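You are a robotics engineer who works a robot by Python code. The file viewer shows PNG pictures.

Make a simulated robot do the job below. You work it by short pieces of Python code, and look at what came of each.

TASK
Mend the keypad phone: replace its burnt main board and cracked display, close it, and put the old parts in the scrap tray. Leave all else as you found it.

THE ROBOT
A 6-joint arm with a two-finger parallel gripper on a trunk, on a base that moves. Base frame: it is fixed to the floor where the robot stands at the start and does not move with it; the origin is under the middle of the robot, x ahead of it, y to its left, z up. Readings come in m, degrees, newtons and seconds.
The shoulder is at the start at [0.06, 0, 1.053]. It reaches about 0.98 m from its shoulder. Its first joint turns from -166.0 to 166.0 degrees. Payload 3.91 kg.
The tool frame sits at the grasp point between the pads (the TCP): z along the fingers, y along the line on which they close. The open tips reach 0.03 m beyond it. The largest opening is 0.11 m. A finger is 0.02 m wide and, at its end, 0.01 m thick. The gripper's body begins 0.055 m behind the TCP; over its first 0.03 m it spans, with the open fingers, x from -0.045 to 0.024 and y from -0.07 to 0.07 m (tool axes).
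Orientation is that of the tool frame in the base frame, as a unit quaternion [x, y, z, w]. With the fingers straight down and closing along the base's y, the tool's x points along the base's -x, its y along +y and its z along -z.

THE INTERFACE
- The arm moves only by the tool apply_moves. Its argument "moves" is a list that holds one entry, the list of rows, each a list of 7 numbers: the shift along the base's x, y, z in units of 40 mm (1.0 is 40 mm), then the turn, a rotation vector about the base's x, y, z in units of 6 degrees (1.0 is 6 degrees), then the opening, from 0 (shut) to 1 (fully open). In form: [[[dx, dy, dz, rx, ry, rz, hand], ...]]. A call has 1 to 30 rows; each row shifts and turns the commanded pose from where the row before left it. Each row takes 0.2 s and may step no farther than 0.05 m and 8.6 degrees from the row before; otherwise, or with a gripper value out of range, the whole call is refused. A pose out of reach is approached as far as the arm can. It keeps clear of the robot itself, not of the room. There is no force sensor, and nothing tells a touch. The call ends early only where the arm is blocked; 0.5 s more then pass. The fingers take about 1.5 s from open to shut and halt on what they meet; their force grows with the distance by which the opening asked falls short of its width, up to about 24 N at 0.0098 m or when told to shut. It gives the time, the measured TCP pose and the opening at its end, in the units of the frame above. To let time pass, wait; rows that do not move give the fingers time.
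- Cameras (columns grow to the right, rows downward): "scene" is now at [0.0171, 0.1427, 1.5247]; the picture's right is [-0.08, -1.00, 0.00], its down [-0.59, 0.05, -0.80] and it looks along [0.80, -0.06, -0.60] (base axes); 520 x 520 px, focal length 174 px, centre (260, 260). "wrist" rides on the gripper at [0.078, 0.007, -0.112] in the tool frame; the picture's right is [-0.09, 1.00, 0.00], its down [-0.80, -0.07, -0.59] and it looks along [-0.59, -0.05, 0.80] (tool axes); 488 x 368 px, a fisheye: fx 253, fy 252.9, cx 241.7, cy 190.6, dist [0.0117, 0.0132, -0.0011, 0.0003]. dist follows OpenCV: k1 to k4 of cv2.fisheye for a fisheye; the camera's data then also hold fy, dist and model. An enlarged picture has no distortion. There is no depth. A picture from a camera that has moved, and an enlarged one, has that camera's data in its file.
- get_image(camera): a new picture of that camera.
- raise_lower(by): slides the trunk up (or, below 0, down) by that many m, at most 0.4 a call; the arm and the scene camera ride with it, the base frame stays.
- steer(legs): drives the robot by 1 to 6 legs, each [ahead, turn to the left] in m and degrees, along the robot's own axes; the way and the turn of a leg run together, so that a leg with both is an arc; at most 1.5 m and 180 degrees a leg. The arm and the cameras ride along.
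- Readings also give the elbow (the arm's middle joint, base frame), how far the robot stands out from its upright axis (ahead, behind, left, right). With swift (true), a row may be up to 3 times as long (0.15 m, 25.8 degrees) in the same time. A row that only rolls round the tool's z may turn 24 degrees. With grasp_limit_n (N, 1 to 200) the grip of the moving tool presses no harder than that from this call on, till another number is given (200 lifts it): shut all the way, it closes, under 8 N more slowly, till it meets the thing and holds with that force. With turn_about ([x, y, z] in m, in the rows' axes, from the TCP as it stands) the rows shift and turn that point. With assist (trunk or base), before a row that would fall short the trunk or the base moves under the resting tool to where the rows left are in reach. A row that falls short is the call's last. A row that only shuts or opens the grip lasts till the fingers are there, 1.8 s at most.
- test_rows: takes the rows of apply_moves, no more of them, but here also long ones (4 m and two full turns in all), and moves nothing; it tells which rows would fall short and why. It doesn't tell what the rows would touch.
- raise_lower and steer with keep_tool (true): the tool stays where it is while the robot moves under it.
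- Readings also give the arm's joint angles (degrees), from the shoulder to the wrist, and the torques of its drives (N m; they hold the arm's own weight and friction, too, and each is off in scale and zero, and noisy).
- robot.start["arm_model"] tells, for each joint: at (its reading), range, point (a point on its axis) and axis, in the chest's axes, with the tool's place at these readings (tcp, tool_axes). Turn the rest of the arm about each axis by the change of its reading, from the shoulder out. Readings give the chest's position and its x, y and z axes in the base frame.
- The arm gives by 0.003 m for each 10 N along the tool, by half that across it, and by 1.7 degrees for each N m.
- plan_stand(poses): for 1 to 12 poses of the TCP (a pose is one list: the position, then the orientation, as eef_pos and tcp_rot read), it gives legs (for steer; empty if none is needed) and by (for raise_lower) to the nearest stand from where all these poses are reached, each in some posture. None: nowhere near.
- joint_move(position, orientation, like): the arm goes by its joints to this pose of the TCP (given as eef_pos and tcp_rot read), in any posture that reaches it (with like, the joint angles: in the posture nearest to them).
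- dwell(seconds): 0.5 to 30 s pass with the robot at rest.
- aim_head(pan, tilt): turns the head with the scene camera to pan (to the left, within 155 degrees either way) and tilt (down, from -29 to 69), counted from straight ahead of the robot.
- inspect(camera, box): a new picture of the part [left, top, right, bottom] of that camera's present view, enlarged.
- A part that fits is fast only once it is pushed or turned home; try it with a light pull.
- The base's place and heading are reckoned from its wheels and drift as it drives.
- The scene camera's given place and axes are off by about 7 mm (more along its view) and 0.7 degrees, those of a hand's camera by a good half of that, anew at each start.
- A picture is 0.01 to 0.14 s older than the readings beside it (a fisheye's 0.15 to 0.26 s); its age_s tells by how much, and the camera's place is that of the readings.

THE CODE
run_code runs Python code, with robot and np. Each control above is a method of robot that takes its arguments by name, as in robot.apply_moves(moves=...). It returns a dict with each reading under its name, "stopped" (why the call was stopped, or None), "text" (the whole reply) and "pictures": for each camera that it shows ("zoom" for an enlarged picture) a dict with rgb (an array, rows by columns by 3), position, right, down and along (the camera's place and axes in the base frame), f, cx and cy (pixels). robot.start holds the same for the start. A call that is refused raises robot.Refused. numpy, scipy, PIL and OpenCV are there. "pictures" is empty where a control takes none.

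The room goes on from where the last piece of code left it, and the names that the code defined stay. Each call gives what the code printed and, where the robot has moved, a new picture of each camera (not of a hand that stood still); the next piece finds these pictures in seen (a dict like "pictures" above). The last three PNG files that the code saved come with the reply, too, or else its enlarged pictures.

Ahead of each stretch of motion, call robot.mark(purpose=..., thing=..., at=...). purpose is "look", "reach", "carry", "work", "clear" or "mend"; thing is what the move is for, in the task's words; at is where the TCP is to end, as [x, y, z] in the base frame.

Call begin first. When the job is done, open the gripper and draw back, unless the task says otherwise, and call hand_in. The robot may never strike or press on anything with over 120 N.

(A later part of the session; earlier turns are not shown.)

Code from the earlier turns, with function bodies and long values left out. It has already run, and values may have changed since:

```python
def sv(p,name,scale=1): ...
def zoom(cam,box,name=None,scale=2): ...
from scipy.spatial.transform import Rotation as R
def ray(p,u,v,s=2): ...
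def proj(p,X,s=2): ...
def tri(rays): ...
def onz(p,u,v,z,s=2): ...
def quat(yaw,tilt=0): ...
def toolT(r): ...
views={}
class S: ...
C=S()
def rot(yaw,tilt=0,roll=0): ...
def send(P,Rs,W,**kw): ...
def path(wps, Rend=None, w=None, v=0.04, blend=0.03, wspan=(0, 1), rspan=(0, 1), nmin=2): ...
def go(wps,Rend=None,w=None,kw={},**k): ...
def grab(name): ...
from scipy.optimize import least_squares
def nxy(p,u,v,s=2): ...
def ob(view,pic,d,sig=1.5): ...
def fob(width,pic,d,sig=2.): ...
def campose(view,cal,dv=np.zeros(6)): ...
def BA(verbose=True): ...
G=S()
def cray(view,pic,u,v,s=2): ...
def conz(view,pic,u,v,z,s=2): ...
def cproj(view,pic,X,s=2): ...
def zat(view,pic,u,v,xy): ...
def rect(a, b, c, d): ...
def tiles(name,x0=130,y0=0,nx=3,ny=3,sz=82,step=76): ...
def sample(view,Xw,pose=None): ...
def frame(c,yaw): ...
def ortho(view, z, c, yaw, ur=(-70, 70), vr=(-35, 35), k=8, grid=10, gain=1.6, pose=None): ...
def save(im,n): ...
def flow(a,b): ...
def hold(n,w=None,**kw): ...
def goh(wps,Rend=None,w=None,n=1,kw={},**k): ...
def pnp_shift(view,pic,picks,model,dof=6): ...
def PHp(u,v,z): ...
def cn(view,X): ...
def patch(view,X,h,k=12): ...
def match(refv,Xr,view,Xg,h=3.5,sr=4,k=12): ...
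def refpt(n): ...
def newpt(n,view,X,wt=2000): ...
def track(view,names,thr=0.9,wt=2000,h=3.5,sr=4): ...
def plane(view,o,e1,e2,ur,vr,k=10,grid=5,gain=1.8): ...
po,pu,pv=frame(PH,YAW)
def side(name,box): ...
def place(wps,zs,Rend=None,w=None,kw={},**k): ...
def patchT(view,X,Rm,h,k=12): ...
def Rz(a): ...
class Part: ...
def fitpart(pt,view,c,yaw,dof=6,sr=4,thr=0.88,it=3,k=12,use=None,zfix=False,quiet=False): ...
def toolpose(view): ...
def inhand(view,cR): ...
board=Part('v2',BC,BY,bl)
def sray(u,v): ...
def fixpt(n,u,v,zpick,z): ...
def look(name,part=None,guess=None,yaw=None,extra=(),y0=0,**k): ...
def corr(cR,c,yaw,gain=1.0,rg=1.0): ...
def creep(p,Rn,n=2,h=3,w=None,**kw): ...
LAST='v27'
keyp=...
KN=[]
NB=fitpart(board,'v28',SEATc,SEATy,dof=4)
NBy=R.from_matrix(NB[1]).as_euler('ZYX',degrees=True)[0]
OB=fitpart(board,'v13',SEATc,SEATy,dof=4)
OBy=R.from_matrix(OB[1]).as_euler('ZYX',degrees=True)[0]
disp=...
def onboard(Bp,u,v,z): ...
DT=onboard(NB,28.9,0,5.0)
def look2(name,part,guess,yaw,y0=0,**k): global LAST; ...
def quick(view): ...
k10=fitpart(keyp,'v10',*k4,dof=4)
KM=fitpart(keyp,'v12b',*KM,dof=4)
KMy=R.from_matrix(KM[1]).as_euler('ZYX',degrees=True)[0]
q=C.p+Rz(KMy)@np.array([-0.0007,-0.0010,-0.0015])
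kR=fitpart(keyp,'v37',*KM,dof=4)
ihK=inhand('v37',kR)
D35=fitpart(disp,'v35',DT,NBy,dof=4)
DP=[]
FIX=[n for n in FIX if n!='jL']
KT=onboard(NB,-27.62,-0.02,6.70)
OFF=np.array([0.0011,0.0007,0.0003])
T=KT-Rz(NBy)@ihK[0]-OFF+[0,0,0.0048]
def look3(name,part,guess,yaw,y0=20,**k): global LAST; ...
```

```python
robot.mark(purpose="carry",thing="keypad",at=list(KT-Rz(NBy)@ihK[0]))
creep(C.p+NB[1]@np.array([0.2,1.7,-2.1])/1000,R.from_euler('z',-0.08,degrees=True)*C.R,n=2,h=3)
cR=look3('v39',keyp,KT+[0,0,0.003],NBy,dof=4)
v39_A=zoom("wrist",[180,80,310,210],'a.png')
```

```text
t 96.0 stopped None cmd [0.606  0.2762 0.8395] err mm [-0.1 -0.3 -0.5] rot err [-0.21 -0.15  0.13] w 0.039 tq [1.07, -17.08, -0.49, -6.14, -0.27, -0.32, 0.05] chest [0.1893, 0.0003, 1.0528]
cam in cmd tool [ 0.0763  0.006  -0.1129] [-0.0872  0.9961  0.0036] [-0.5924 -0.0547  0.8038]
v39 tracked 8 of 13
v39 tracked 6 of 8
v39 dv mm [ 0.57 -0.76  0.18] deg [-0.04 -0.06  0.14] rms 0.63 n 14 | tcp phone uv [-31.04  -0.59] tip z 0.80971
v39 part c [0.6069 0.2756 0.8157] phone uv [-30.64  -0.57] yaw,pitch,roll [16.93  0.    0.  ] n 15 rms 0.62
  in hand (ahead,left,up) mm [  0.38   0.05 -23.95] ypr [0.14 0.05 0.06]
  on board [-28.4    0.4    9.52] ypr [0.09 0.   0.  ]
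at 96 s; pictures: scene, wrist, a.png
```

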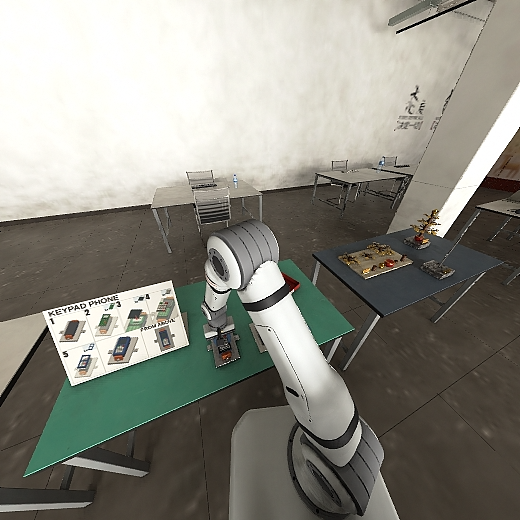

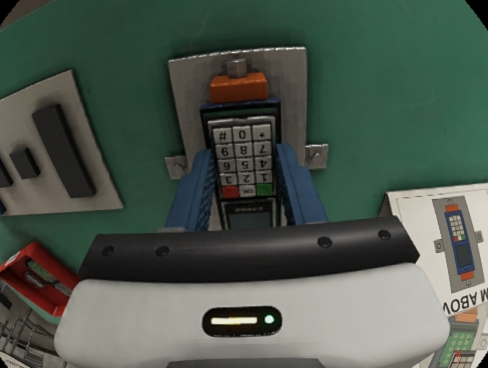

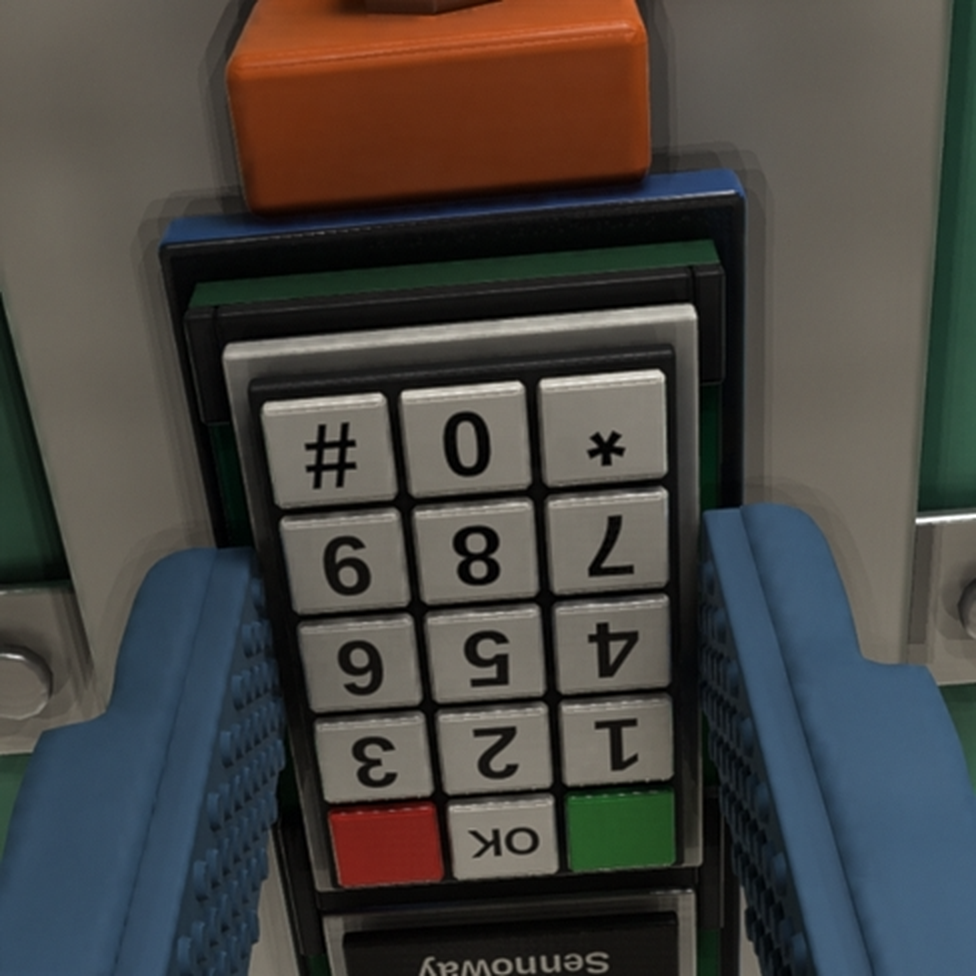

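```python
p=C.p+NB[1]@np.array([0.7,-0.35,0])/1000
robot.mark(purpose="carry",thing="keypad",at=list(KT-Rz(NBy)@ihK[0]))
P=[p+[0,0,-d/1000] for d in (0.0,0.3,0.9,1.7,2.5,3.3,3.3,3.3,3.3)]
send(P,[C.R]*len(P),[0]*len(P))
cR=look3('v40',keyp,KT,NBy,dof=6)
v40_A=zoom("wrist",[180,80,310,210],'a.png')
```

```text
t 97.9 stopped None cmd [0.6068 0.2761 0.8362] err mm [0.6 0.4 3.6] rot err [-0.19 -0.26  0.13] w 0.039 tq [0.18, -15.61, -0.23, -5.43, -0.23, -0.3, 0.1] chest [0.1891, 0.0003, 1.0528]
cam in cmd tool [ 0.0777  0.0071 -0.1141] [-0.0857  0.9964  0.0024] [-0.5938 -0.053   0.8029]
v40 tracked 8 of 13
v40 tracked 6 of 8
v40 dv mm [ 0.79 -0.25  2.48] deg [ 0.09 -0.07  0.09] rms 0.86 n 14 | tcp phone uv [-29.98  -0.52] tip z 0.80871
v40 part c [0.6079 0.276  0.8147] phone uv [-29.53  -0.44] yaw,pitch,roll [16.87 -0.18 -0.1 ] n 14 rms 0.4
  in hand (ahead,left,up) mm [  0.4    0.06 -24.  ] ypr [ 0.12 -0.08 -0.16]
  on board [-27.29   0.53   8.47] ypr [ 0.03 -0.18 -0.1 ]
at 98 s; pictures: scene, wrist, a.png
```

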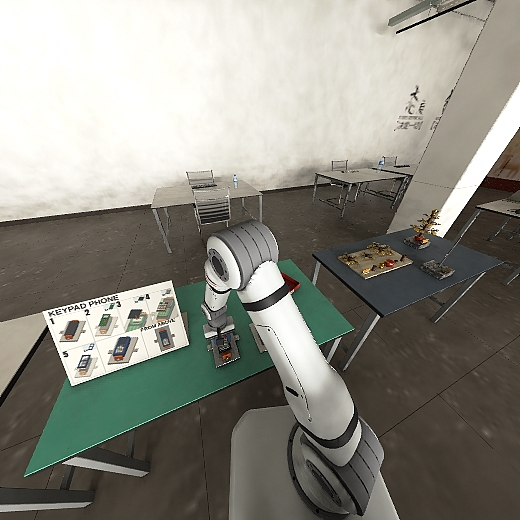

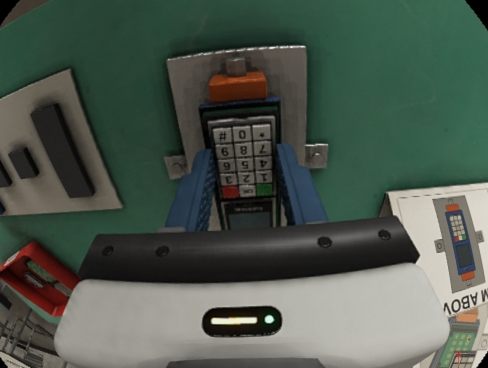

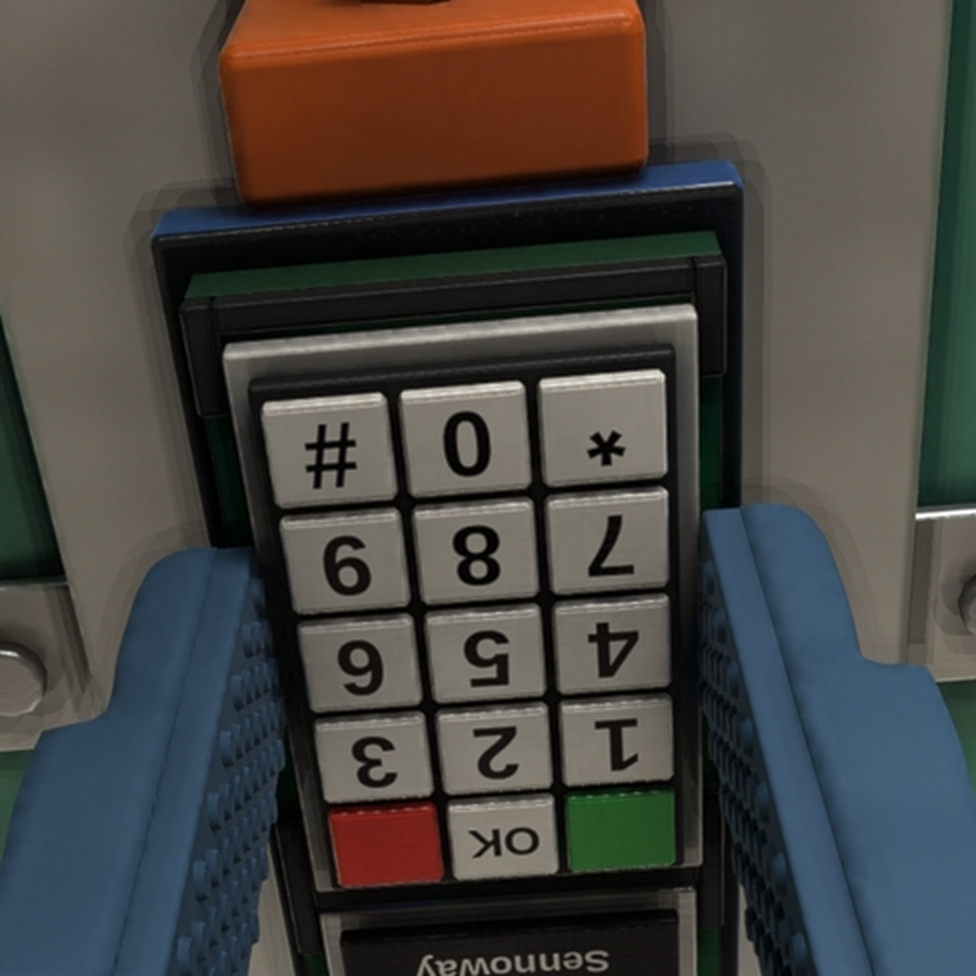

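```python
p0=C.p.copy()
robot.mark(purpose="mend",thing="keypad",at=list(KT-Rz(NBy)@ihK[0]))
P=[p0+NB[1]@np.array(d)/1000 for d in [(0,0,1.5),(-0.15,-0.3,1.8),(-0.3,-0.6,1.8),(-0.35,-0.7,1.6),(-0.35,-0.7,1.0),(-0.35,-0.7,0.2),(-0.35,-0.7,0.2),(-0.35,-0.7,0.2)]]
send(P,[C.R]*len(P),[0]*len(P))
cR=look3('v41',keyp,KT,NBy,dof=6)
v41_A=zoom("wrist",[180,80,310,210],'a.png')
```

```text
t 99.6 stopped None cmd [0.6066 0.2753 0.8364] err mm [0.9 1.2 3.2] rot err [-0.19 -0.26  0.13] w 0.039 tq [0.77, -16.5, -0.17, -5.19, -0.2, -0.43, 0.06] chest [0.1891, 0.0002, 1.0528]
cam in cmd tool [ 0.0773  0.0078 -0.1137] [-0.0853  0.9964  0.0027] [-0.5939 -0.053   0.8027]
v41 tracked 7 of 13
v41 tracked 6 of 8
v41 dv mm [1.08 0.26 2.08] deg [0.23 0.03 0.15] rms 1.09 n 13 | tcp phone uv [-29.91  -0.81] tip z 0.80851
  dropped ['dp0']
v41 dv mm [1.1  0.32 2.06] deg [0.2  0.05 0.15] rms 0.92 n 12 | tcp phone uv [-29.87  -0.77] tip z 0.80849
v41 part c [0.6081 0.2759 0.8145] phone uv [-29.46  -0.63] yaw,pitch,roll [16.94 -0.1   0.05] n 14 rms 0.38
  in hand (ahead,left,up) mm [  0.4    0.05 -24.01] ypr [ 0.12 -0.09 -0.16]
  on board [-27.22   0.34   8.25] ypr [ 0.1  -0.1   0.05]
at 100 s; pictures: scene, wrist, a.png
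```

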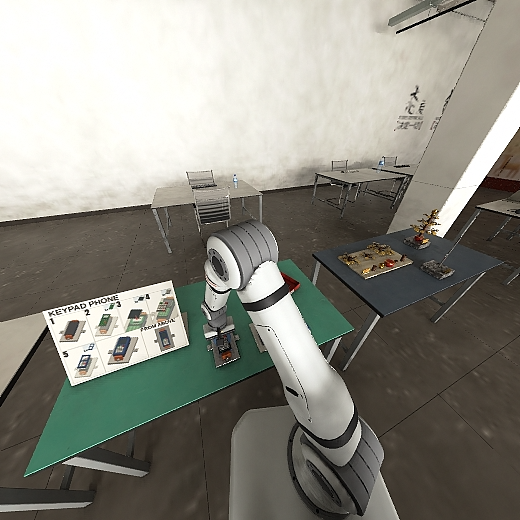

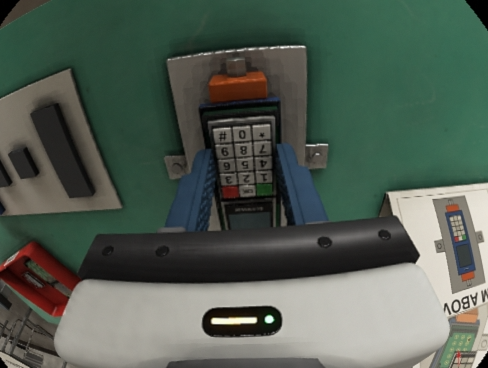

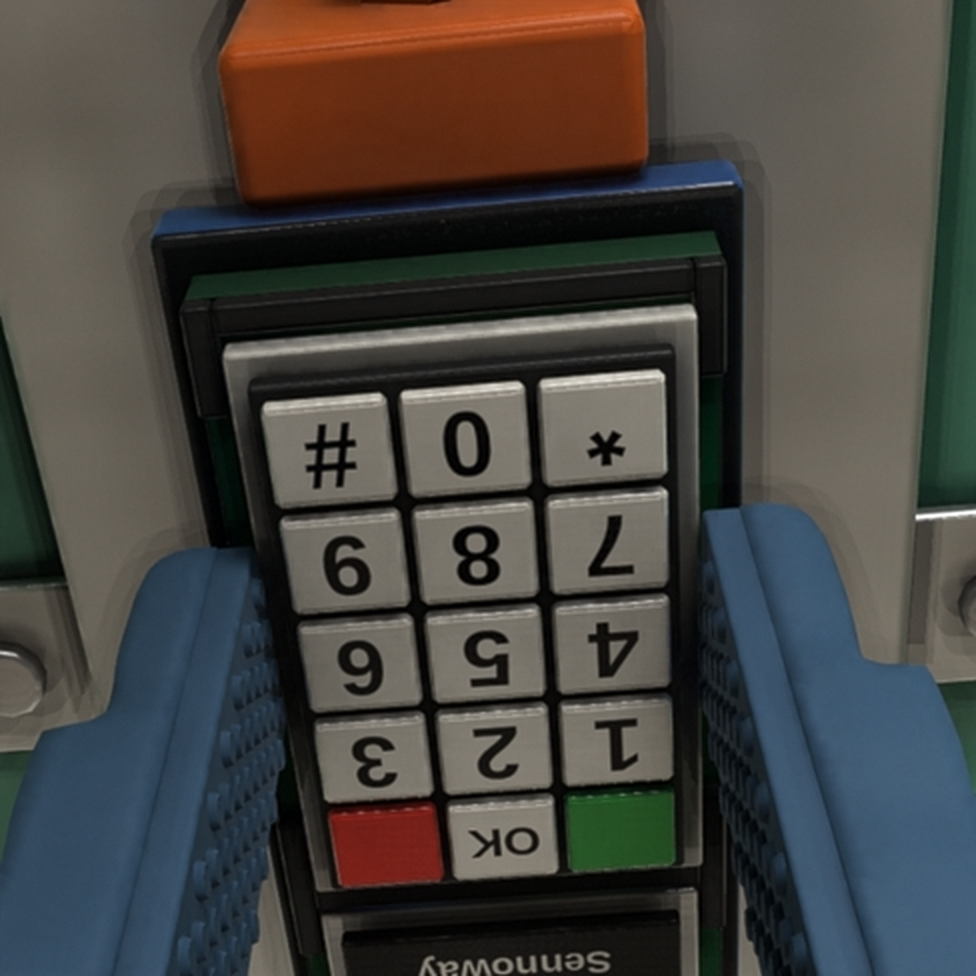

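```python
guide=Part('v9',OB[0]+[0,0,0.002],OBy,[(-59,21.8,0),(-59,-21.8,0),(-50,22.5,0),(-50,-22.5,0)],h=1.8)
def both(v,Bp,zk):
    y=R.from_matrix(Bp[1]).as_euler('ZYX',degrees=True)[0]
    return np.hstack([ortho(v,Bp[0][2]+dz/1000,Bp[0],y,ur=ur,vr=(-26,26),k=14,grid=2 if 0 else 5) for dz in (2,zk) for ur in ((-64,-46),(-8,14))])
save(np.vstack([both('v9',OB,3),both('v41',NB,4.8)]),'a.png')
```

```text
at 100 s; pictures: a.png
```

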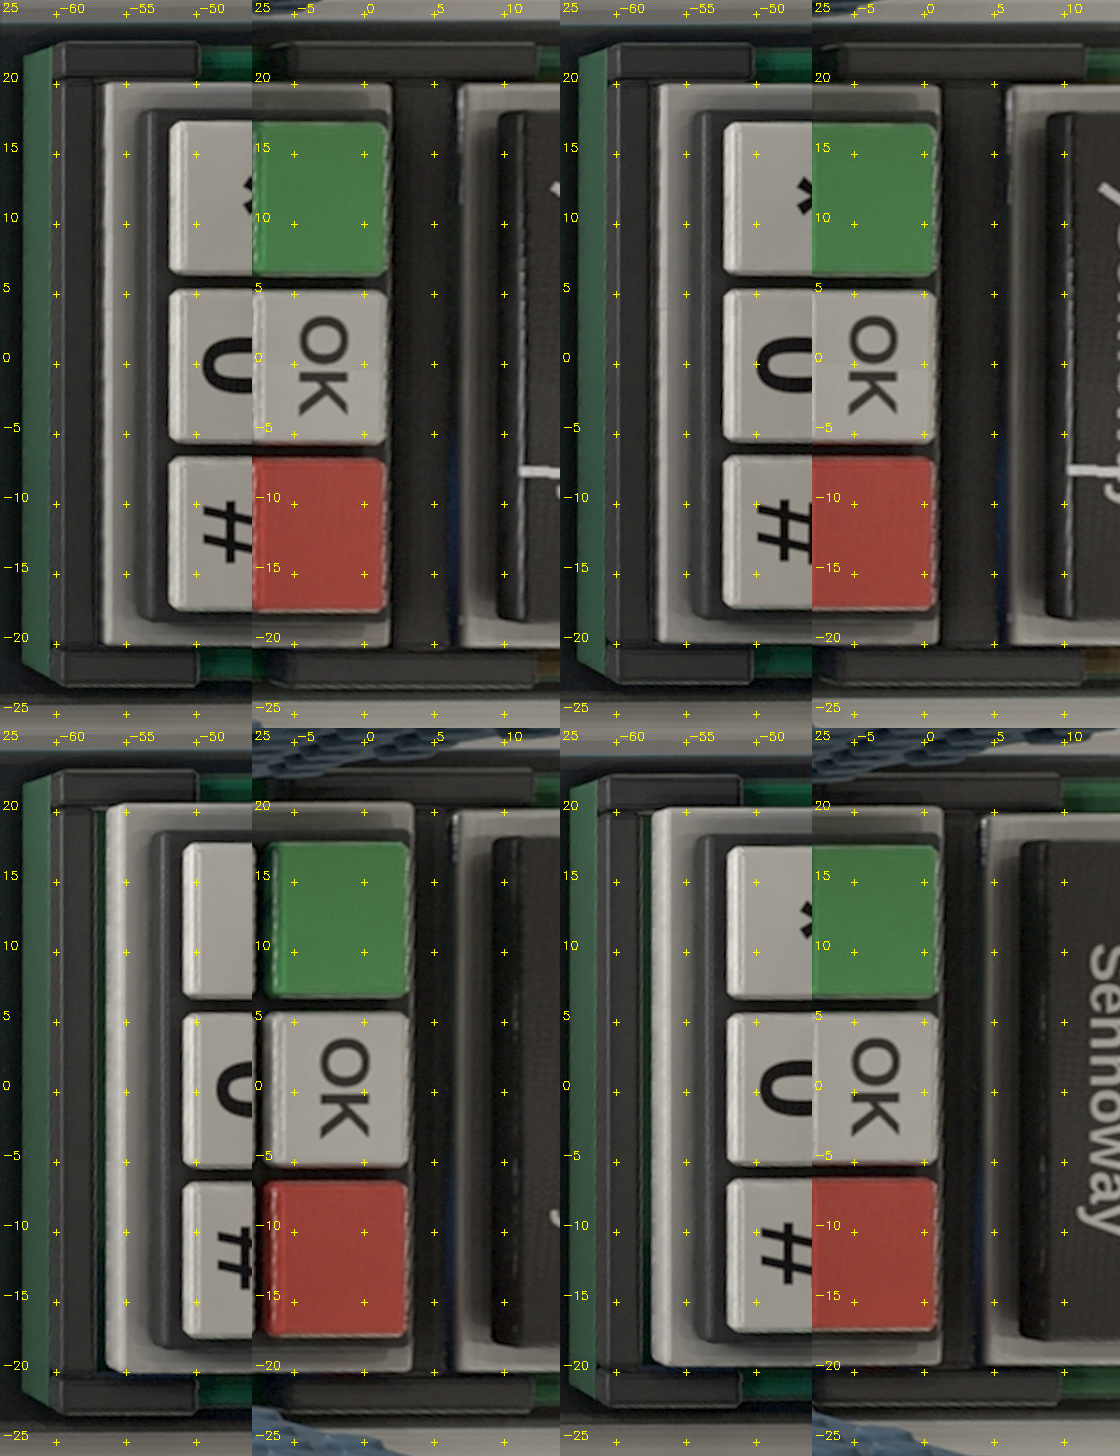

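```python
p0=C.p.copy()
robot.mark(purpose="mend",thing="keypad",at=list(KT-Rz(NBy)@ihK[0]))
P=[p0+NB[1]@np.array(d)/1000 for d in [(-0.05,-0.1,1.2),(-0.1,-0.3,1.4),(-0.2,-0.5,1.4),(-0.25,-0.7,1.3),(-0.3,-0.85,1.1),(-0.3,-0.9,0.7),(-0.3,-0.9,0.3),(-0.3,-0.9,0.3),(-0.3,-0.9,0.3)]]
send(P,[C.R]*len(P),[0]*len(P))
cR=look3('v42',keyp,KT,NBy,dof=6)
v42_A=zoom("wrist",[180,80,310,210],'a.png')
```

```text
t 101.5 stopped None cmd [0.6066 0.2744 0.8367] err mm [1.5 1.7 0.7] rot err [-0.23 -0.03  0.13] w 0.039 tq [0.88, -17.37, -0.36, -5.72, -0.24, -0.22, 0.06] chest [0.1894, 0.0004, 1.0527]
cam in cmd tool [ 0.0751  0.0067 -0.1126] [-0.0863  0.9963  0.0018] [-0.593  -0.0529  0.8035]
v42 tracked 8 of 13
v42 tracked 6 of 8
v42 dv mm [1.2  0.62 1.26] deg [-0.11 -0.1   0.15] rms 0.9 n 14 | tcp phone uv [-29.98  -1.41] tip z 0.80799
v42 part c [0.6082 0.2751 0.8141] phone uv [-29.59  -1.39] yaw,pitch,roll [16.97 -0.11 -0.22] n 15 rms 0.54
  in hand (ahead,left,up) mm [  0.36   0.08 -23.94] ypr [ 0.16 -0.04 -0.09]
  on board [-27.35  -0.42   7.82] ypr [ 0.13 -0.11 -0.22]
at 102 s; pictures: scene, wrist, a.png
```

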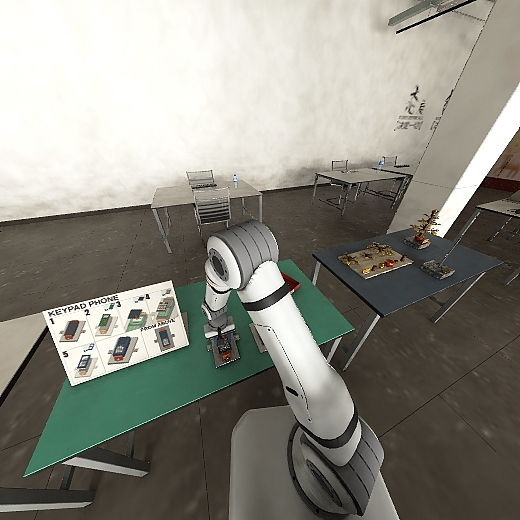

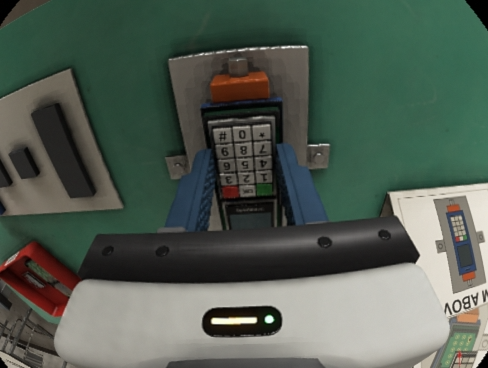

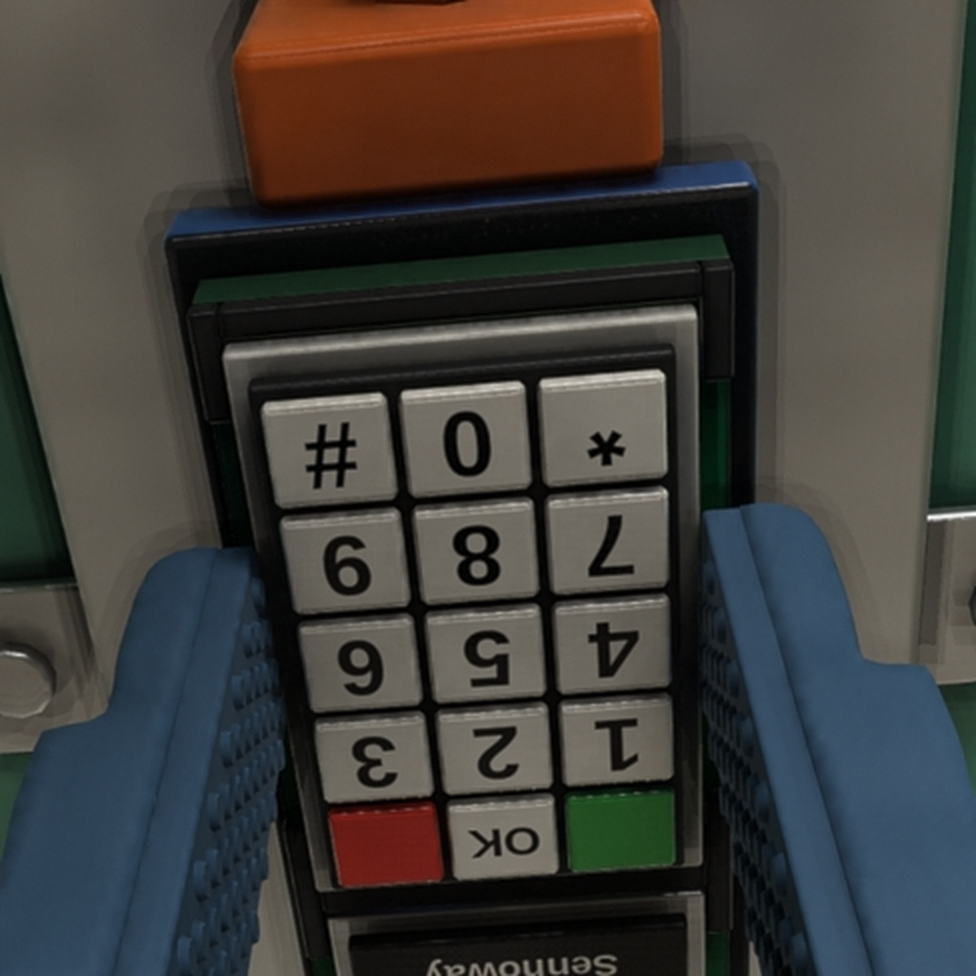

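```python
p0=C.p.copy()
robot.mark(purpose="work",thing="keypad",at=list(KT-Rz(NBy)@ihK[0]))
P=[p0+NB[1]@np.array(d)/1000 for d in [(-0.05,0.2,-0.6),(-0.1,0.4,-1.4),(-0.1,0.45,-2.3),(-0.1,0.45,-3.2),(-0.1,0.45,-3.2),(-0.1,0.45,-3.2)]]
send(P,[C.R]*len(P),[0]*len(P))
cR=look3('v43',keyp,KT,NBy,dof=6)
v43_A=zoom("wrist",[180,80,310,210],'a.png')
```

```text
t 102.8 stopped None cmd [0.6064 0.2748 0.8335] err mm [1.5 2.  3.1] rot err [-0.23 -0.03  0.13] w 0.039 tq [1.1, -15.19, -0.09, -5.08, -0.29, -0.39, 0.07] chest [0.189, 0.0002, 1.0528]
cam in cmd tool [ 0.0761  0.0069 -0.1148] [-0.0872  0.9962  0.0026] [-0.5919 -0.0539  0.8042]
v43 tracked 8 of 13
v43 tracked 6 of 8
v43 dv mm [0.97 0.74 3.07] deg [0.17 0.02 0.08] rms 1.27 n 14 | tcp phone uv [-30.27  -0.77] tip z 0.80661
  dropped ['sL', 'dp0']
v43 dv mm [0.99 0.72 3.03] deg [0.18 0.01 0.12] rms 0.95 n 12 | tcp phone uv [-30.26  -0.79] tip z 0.80656
v43 part c [0.6078 0.2757 0.8125] phone uv [-29.81  -0.67] yaw,pitch,roll [16.87 -0.04 -0.04] n 15 rms 0.5
  in hand (ahead,left,up) mm [  0.43   0.05 -24.03] ypr [ 0.08 -0.   -0.22]
  on board [-27.57   0.3    6.3 ] ypr [ 0.03 -0.04 -0.04]
at 103 s; pictures: scene, wrist, a.png
```

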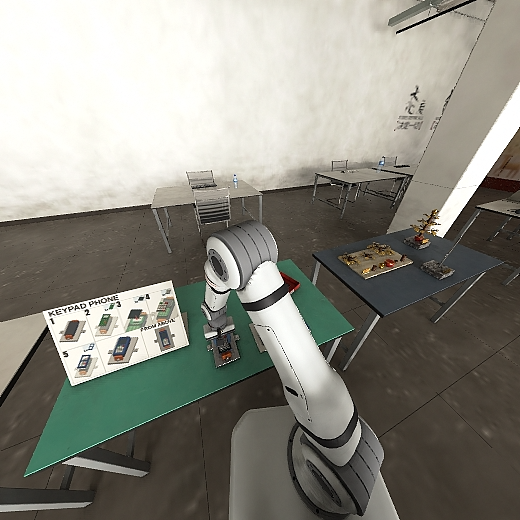

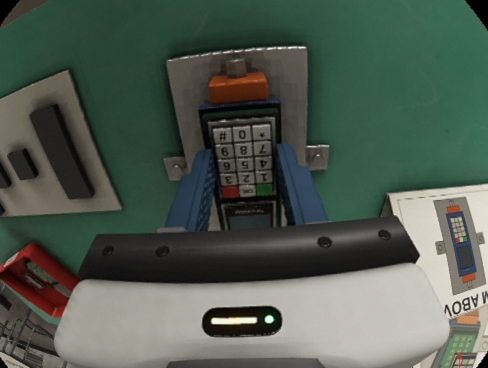

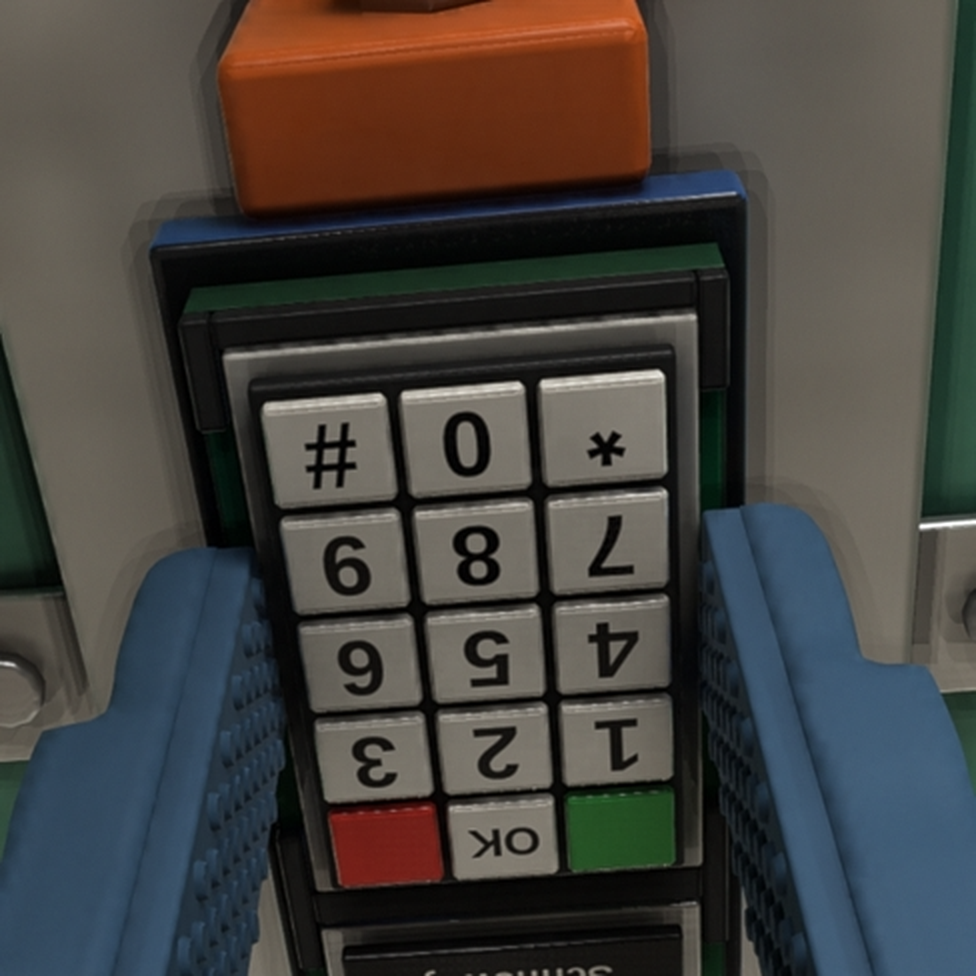

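```python
q=C.p+[0,0,0.0024]
robot.mark(purpose="clear",thing="keypad",at=[*q[:2],0.86])
send([q,q],[C.R]*2,[0,0.047])
cR=look3('v44',keyp,KT,NBy,dof=6)
# cover on the mat, from the picture taken when it was set down
zc=G.X['phNR'][2]; p7,_=toolpose('v7'); print('cover top when seated',zc,'v7 tool',p7)
OFF=np.array([0.0016,0.0002,0.0])
T=p7+[0,0,0.0]-OFF
robot.mark(purpose="reach",thing="keypad phone's front cover",at=list(p7))
place([[*q[:2],0.878],[*T[:2],0.86],[*T[:2],T[2]+0.016]],[T[2]+d/1000 for d in (9,4.5,1.5,0,0,0)],rot(17.5),0.061,blend=0.03,wspan=(0.2,0.7))
grab('v45'); tiles('v45',x0=130,y0=10,nx=3); views['v45']['sig']=0.001
G.dv['v45']=np.r_[OFF,0,0,0]; G.dv['v7b']=G.dv['v7'].copy()
save(np.vstack([ortho('v4',zc+0.0004,PHp(-1.5,-0.7,0),16.77,ur=(-70,60),vr=(-32,32),k=10,grid=5),ortho('v7',p7[2]-0.0196,p7,17.5,ur=(-70,60),vr=(-32,32),k=10,grid=5)]),'a.png')
v45_A=zoom("wrist",[130,10,350,230],'b.png')
```

```text
t 103.7 stopped None cmd [0.6064 0.2748 0.8359] err mm [0.4 0.6 0.3] rot err [-0.23 -0.03  0.13] w 0.0473 tq [0.57, -17.29, 0.04, -5.52, -0.21, -0.31, 0.07] chest [0.1893, 0.0003, 1.0528]
cam in cmd tool [ 0.076   0.0067 -0.1117] [-0.087   0.9962  0.0052] [-0.5916 -0.0558  0.8043]
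v44 tracked 7 of 13
v44 tracked 6 of 8
v44 dv mm [ 1.01 -0.11  0.36] deg [0.1  0.07 0.08] rms 1.09 n 13 | tcp phone uv [-30.48  -1.6 ] tip z 0.80629
  dropped ['dp0']
v44 dv mm [ 1.03 -0.07  0.34] deg [0.08 0.08 0.09] rms 0.91 n 12 | tcp phone uv [-30.45  -1.56] tip z 0.80627
v44 part c [0.6079 0.2751 0.8125] phone uv [-29.9   -1.28] yaw,pitch,roll [16.89 -0.01 -0.04] n 14 rms 1.24
  in hand (ahead,left,up) mm [  0.58   0.24 -23.8 ] ypr [ 0.14 -0.07 -0.14]
  on board [-27.66  -0.31   6.24] ypr [ 0.05 -0.01 -0.04]
cover top when seated 0.8118445466233257 v7 tool [ 0.714  -0.0765  0.7947]
t 108.0 stopped None cmd [ 0.7124 -0.0767  0.7947] err mm [ 2.1 -0.5  1. ] rot err [-0.1  -0.13  0.11] w 0.0614 tq [0.71, -19.43, -0.27, -4.72, -0.23, -0.29, 0.05] chest [0.1893, 0.0003, 1.0528]
cam in cmd tool [ 0.0766  0.0042 -0.1123] [-0.0876  0.9962 -0.0002] [-0.5922 -0.0519  0.804 ]
at 108 s; pictures: scene, wrist, a.png, b.png
```

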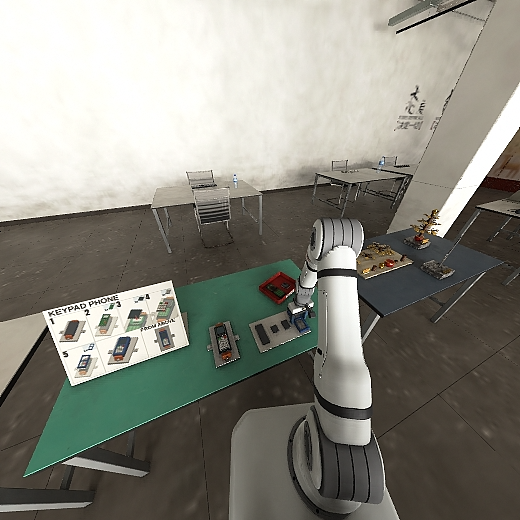

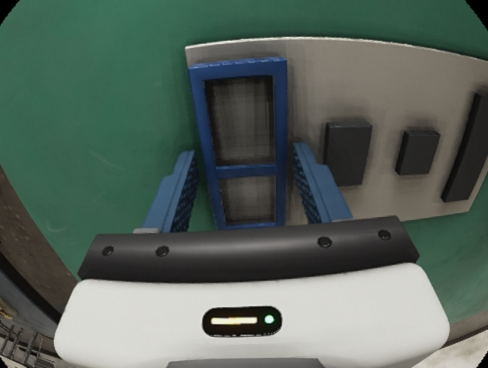

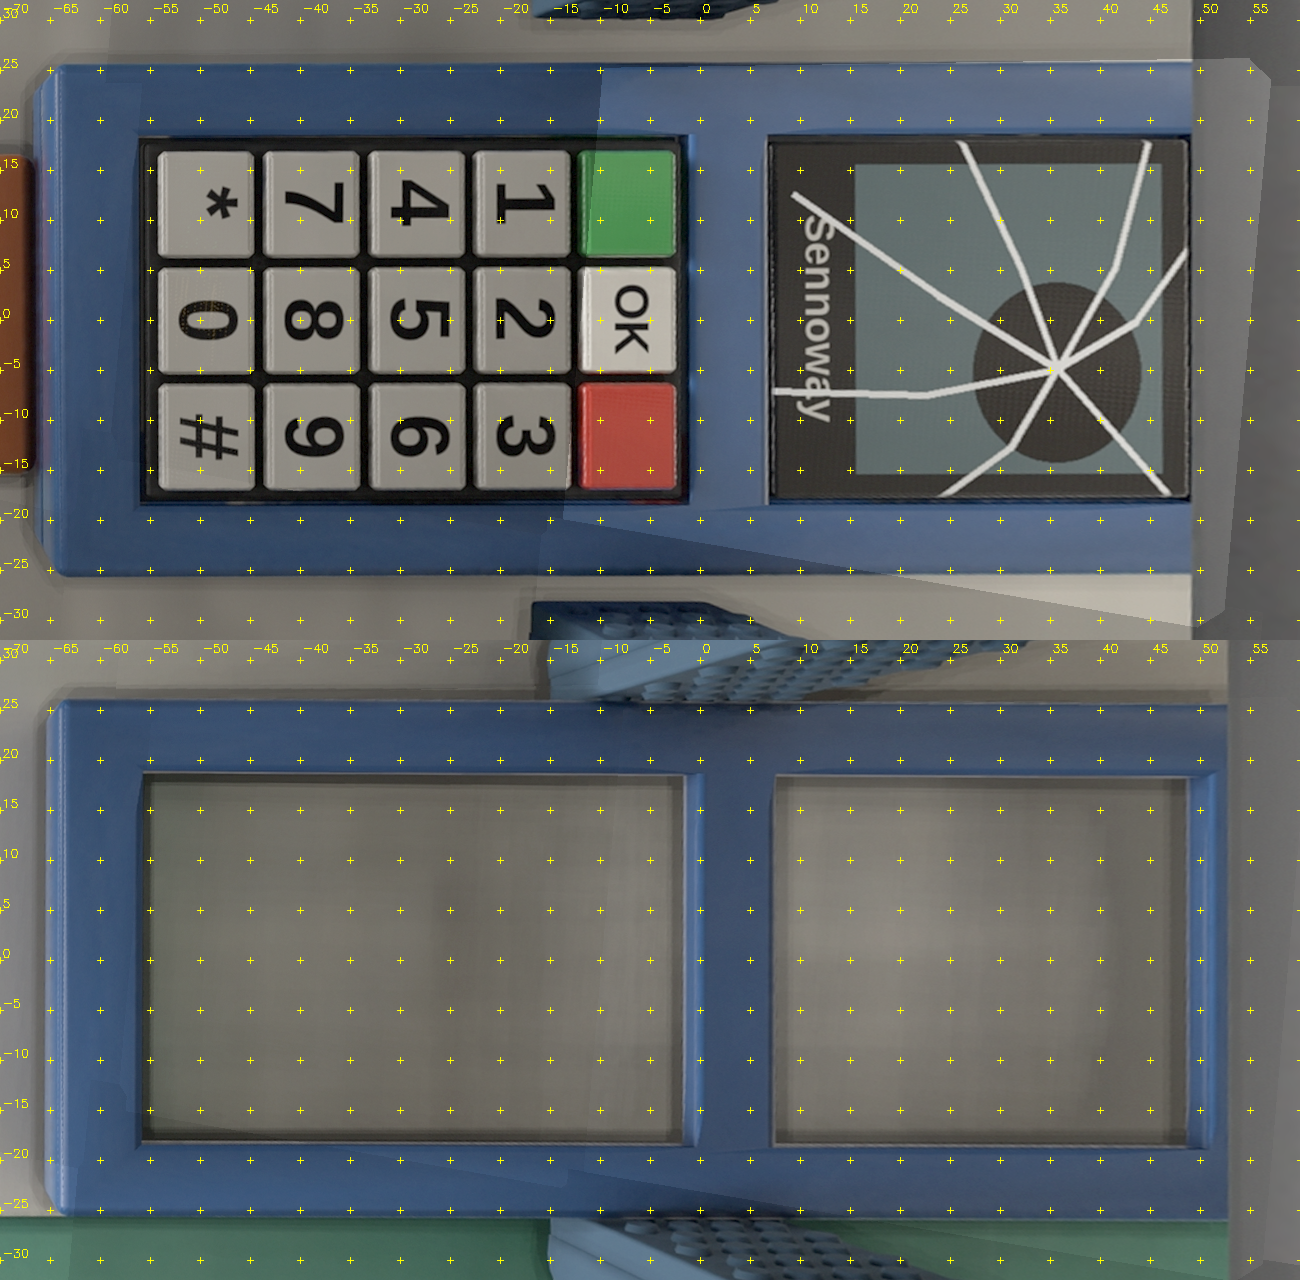

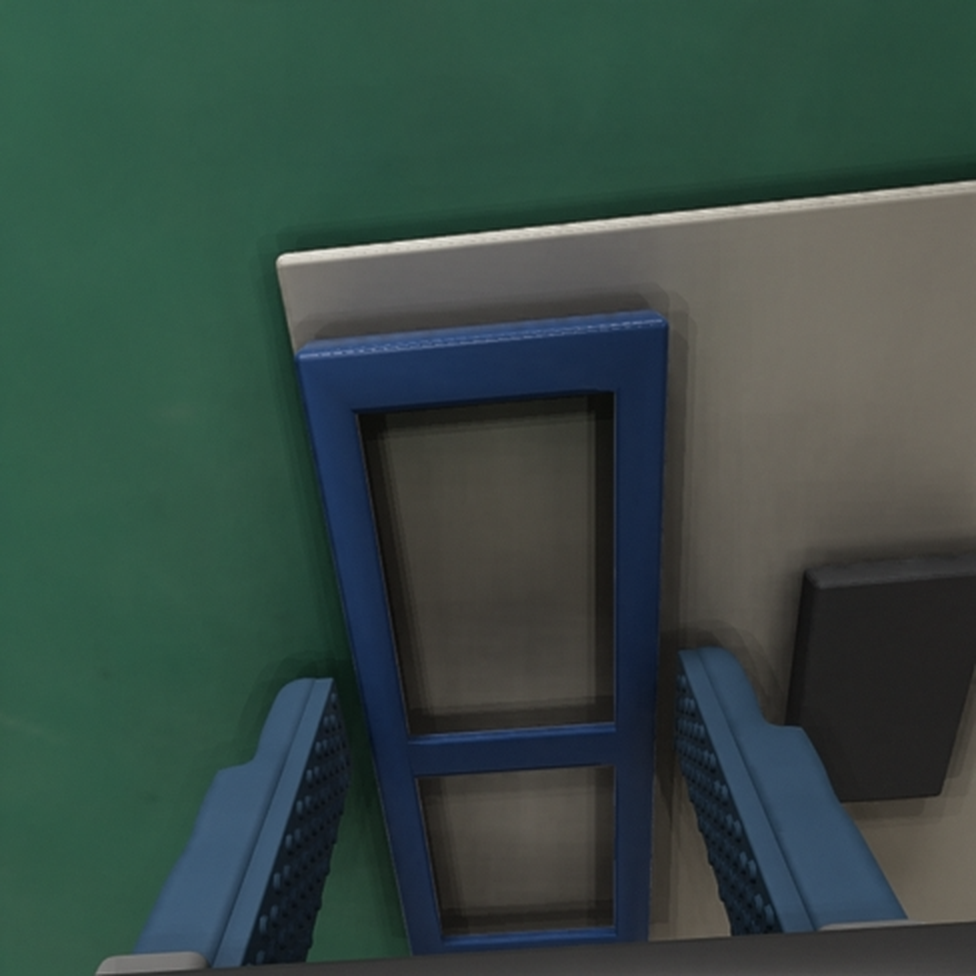

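```python
from scipy.ndimage import gaussian_filter1d
EDG=[]
for u in (-58,-50,-42,-34,-26,28,36,44):
    EDG+= [((u,25.6),(0,1),'oL'),((u,-25.6),(0,-1),'oR')]
for v in (-14,-7,0,7,14):
    EDG+= [((-56.0,v),(1,0),'w1'),((6.55,v),(1,0),'w2')]
def edges(view,c,Rm,E,sr=1.6):
    out=[]
    s=np.arange(-sr,sr+1e-9,0.04); t=np.linspace(-2.5,2.5,26)
    for (u,v),(nu,nv),nm in E:
        Lc=np.stack([u+s[None,:]*nu-t[:,None]*nv, v+s[None,:]*nv+t[:,None]*nu, np.zeros((len(t),len(s)))],-1)/1000
        im=sample(view,c+Lc@Rm.T).astype(float).mean(0)
        b=im[:,2]-0.5*(im[:,0]+im[:,1])
        g=-gaussian_filter1d(b,2.5,order=1); i=int(g.argmax())
        if 2<i<len(s)-3 and b[max(0,i-10)]-b[min(len(s)-1,i+10)]>8:
            d=s[i]+0.04*0.5*(g[i-1]-g[i+1])/(g[i-1]-2*g[i]+g[i+1]); out.append(((u,v),(nu,nv),nm,d))
    return out
CS=np.array(PHp(-1.5,-0.7,zc+0.0004)); 
e=edges('v4',CS,Rz(16.77),EDG)
for nm in ('oL','oR','w1','w2'): print(nm,[(x[0][0] if nm[0]=='o' else x[0][1],round(x[3],2)) for x in e if x[2]==nm])
def fitcover(view,c,yaw,dof=5,quiet=False):
    c=np.array(c,float); Rm=Rz(yaw) if np.isscalar(yaw) else yaw; cc,Rc=campose(view,G.cal,G.dv.get(view,np.zeros(6)))
    for sr in (3,1.2,0.8):
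        e=edges(view,c,Rm,EDG,sr)
        Xs=np.array([c+Rm@np.array([u+d*nu,v+d*nv,0])/1000 for (u,v),(nu,nv),nm,d in e]); D=Xs-cc
        P0=np.array([x[0] for x in e]); N=np.array([x[1] for x in e])
        def T_(x): return c+x[:3],Rm@R.from_rotvec([0,x[4] if dof>4 else 0,x[3]]).as_matrix()
        def f(x):
            c2,R2=T_(x); o=R2.T@(cc-c2); dl=D@R2; Y=(o+dl*(-o[2]/dl[:,2:]))[:,:2]*1000
            return ((Y-P0)*N).sum(1)
        s=least_squares(f,np.zeros(dof),x_scale=1e-3,loss='soft_l1',f_scale=0.04); c,Rm=T_(s.x)
    if not quiet: print(view,'cover c',np.round(c,5),'phone uv',np.round([(c-po)@pu*1000,(c-po)@pv*1000],2),'ypr',np.round(R.from_matrix(Rm).as_euler('ZYX',degrees=True),2),'n',len(e),'med res mm',round(np.median(abs(s.fun)),3),'max',round(abs(s.fun).max(),2))
    return c,Rm
for dof in (4,5):
    CS4=fitcover('v4',CS,16.77,dof); fitcover('v3',CS,16.77,dof)
    inhand('v6',fitcover('v6',CS+[0,0,0.04],16.77,dof))
    inhand('v7',fitcover('v7',p7-[0,0,0.019],17.5,dof))
    inhand('v45',fitcover('v45',p7-[0,0,0.019],17.5,dof))
```

```text
oL [(-58, np.float64(0.04)), (-50, np.float64(0.06)), (-42, np.float64(0.07)), (-34, np.float64(0.1)), (-26, np.float64(0.12)), (28, np.float64(0.13)), (36, np.float64(0.16)), (44, np.float64(0.2))]
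oR [(-58, np.float64(0.1)), (-50, np.float64(0.08)), (-42, np.float64(0.05)), (-34, np.float64(0.03)), (-26, np.float64(-0.01)), (28, np.float64(-0.13)), (36, np.float64(-0.15)), (44, np.float64(-0.16))]
w1 [(-14, np.float64(-0.07)), (-7, np.float64(-0.07)), (0, np.float64(-0.08)), (7, np.float64(-0.1)), (14, np.float64(-0.13))]
w2 [(-14, np.float64(-0.02)), (-7, np.float64(-0.05)), (0, np.float64(-0.11)), (7, np.float64(-0.1)), (14, np.float64(-0.13))]
v4 cover c [0.6347 0.2839 0.8124] phone uv [-1.63 -0.6 ] ypr [16.88  0.    0.  ] n 26 med res mm 0.027 max 0.07
v3 cover c [0.6347 0.284  0.8127] phone uv [-1.63 -0.58] ypr [17.  0.  0.] n 26 med res mm 0.023 max 0.09
v6 cover c [0.6351 0.2844 0.8511] phone uv [-1.16 -0.25] ypr [16.74  0.    0.  ] n 26 med res mm 0.013 max 0.09
  in hand (ahead,left,up) mm [ -0.08   0.11 -18.41] ypr [-0.18  0.13 -0.08]
v7 cover c [ 0.714  -0.0765  0.7764] phone uv [ -29.95 -368.58] ypr [17.25  0.    0.  ] n 26 med res mm 0.017 max 0.08
  in hand (ahead,left,up) mm [  0.01   0.08 -18.31] ypr [-0.15 -0.06  0.14]
v45 cover c [ 0.7139 -0.0759  0.7755] phone uv [ -29.87 -367.97] ypr [17.19  0.    0.  ] n 26 med res mm 0.02 max 0.1
  in hand (ahead,left,up) mm [  0.08   0.65 -19.2 ] ypr [-0.31  0.    0.  ]
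v4 cover c [0.6347 0.2839 0.8124] phone uv [-1.67 -0.6 ] ypr [16.87  0.22  0.  ] n 26 med res mm 0.009 max 0.03
v3 cover c [0.6347 0.284  0.8127] phone uv [-1.65 -0.58] ypr [17.    0.23  0.  ] n 26 med res mm 0.006 max 0.08
v6 cover c [0.6351 0.2844 0.8511] phone uv [-1.18 -0.25] ypr [16.74  0.1  -0.  ] n 26 med res mm 0.01 max 0.07
  in hand (ahead,left,up) mm [ -0.1    0.11 -18.4 ] ypr [-0.18  0.23 -0.08]
v7 cover c [ 0.7139 -0.0765  0.7764] phone uv [ -29.96 -368.58] ypr [17.25  0.07 -0.  ] n 26 med res mm 0.012 max 0.08
  in hand (ahead,left,up) mm [  0.     0.08 -18.31] ypr [-0.16  0.01  0.14]
v45 cover c [ 0.7138 -0.0759  0.7755] phone uv [ -29.89 -367.97] ypr [17.18  0.13 -0.  ] n 26 med res mm 0.013 max 0.13
  in hand (ahead,left,up) mm [  0.06   0.65 -19.17] ypr [-0.32  0.13 -0.  ]
at 108 s; pictures: none, as the robot has not moved
```

```python
q=C.p+Rz(17.5)@np.array([0,0.0004,0])
robot.mark(purpose="reach",thing="keypad phone's front cover",at=list(p7))
send([q,q,q],[C.R]*3,[0.056,0,0],grasp_limit_n=200)
grab('v46'); tiles('v46',x0=130,y0=10,nx=3); G.dv['v46']=G.dv['v45'].copy()
ihC=inhand('v46',fitcover('v46',p7-[0,0,0.019],17.3))
# where the stack now lies
K44=fitpart(keyp,'v44',KT,NBy,dof=4,use=range(12)); print(NB[1].T@(K44[0]-NB[0])*1000)
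s46=zoom("scene",[200,320,250,370],'a.png')
s46t=zoom("scene",[250,260,310,320],'b.png')
```

```text
t 109.2 stopped None cmd [ 0.7123 -0.0764  0.7947] err mm [ 2.3 -0.6  4.1] rot err [ 0.02 -0.11  0.11] w 0.0516 tq [0.83, -18.55, -0.42, -5.3, -0.29, -0.25, 0.07] chest [0.1893, 0.0003, 1.0528]
cam in cmd tool [ 0.0752  0.0058 -0.1132] [-0.0874  0.9962  0.0004] [-0.5927 -0.0523  0.8037]
v46 cover c [ 0.7134 -0.0762  0.7746] phone uv [ -30.38 -368.15] ypr [17.4   0.14  0.  ] n 26 med res mm 0.017 max 0.07
  in hand (ahead,left,up) mm [ -0.43   0.08 -20.11] ypr [-0.1   0.14  0.  ]
v44 part c [0.6078 0.2751 0.8125] phone uv [-29.94  -1.27] yaw,pitch,roll [16.94  0.    0.  ] n 12 rms 0.21
[-27.6984  -0.2981   6.311 ]
at 109 s; pictures: scene, wrist, a.png, b.png
```

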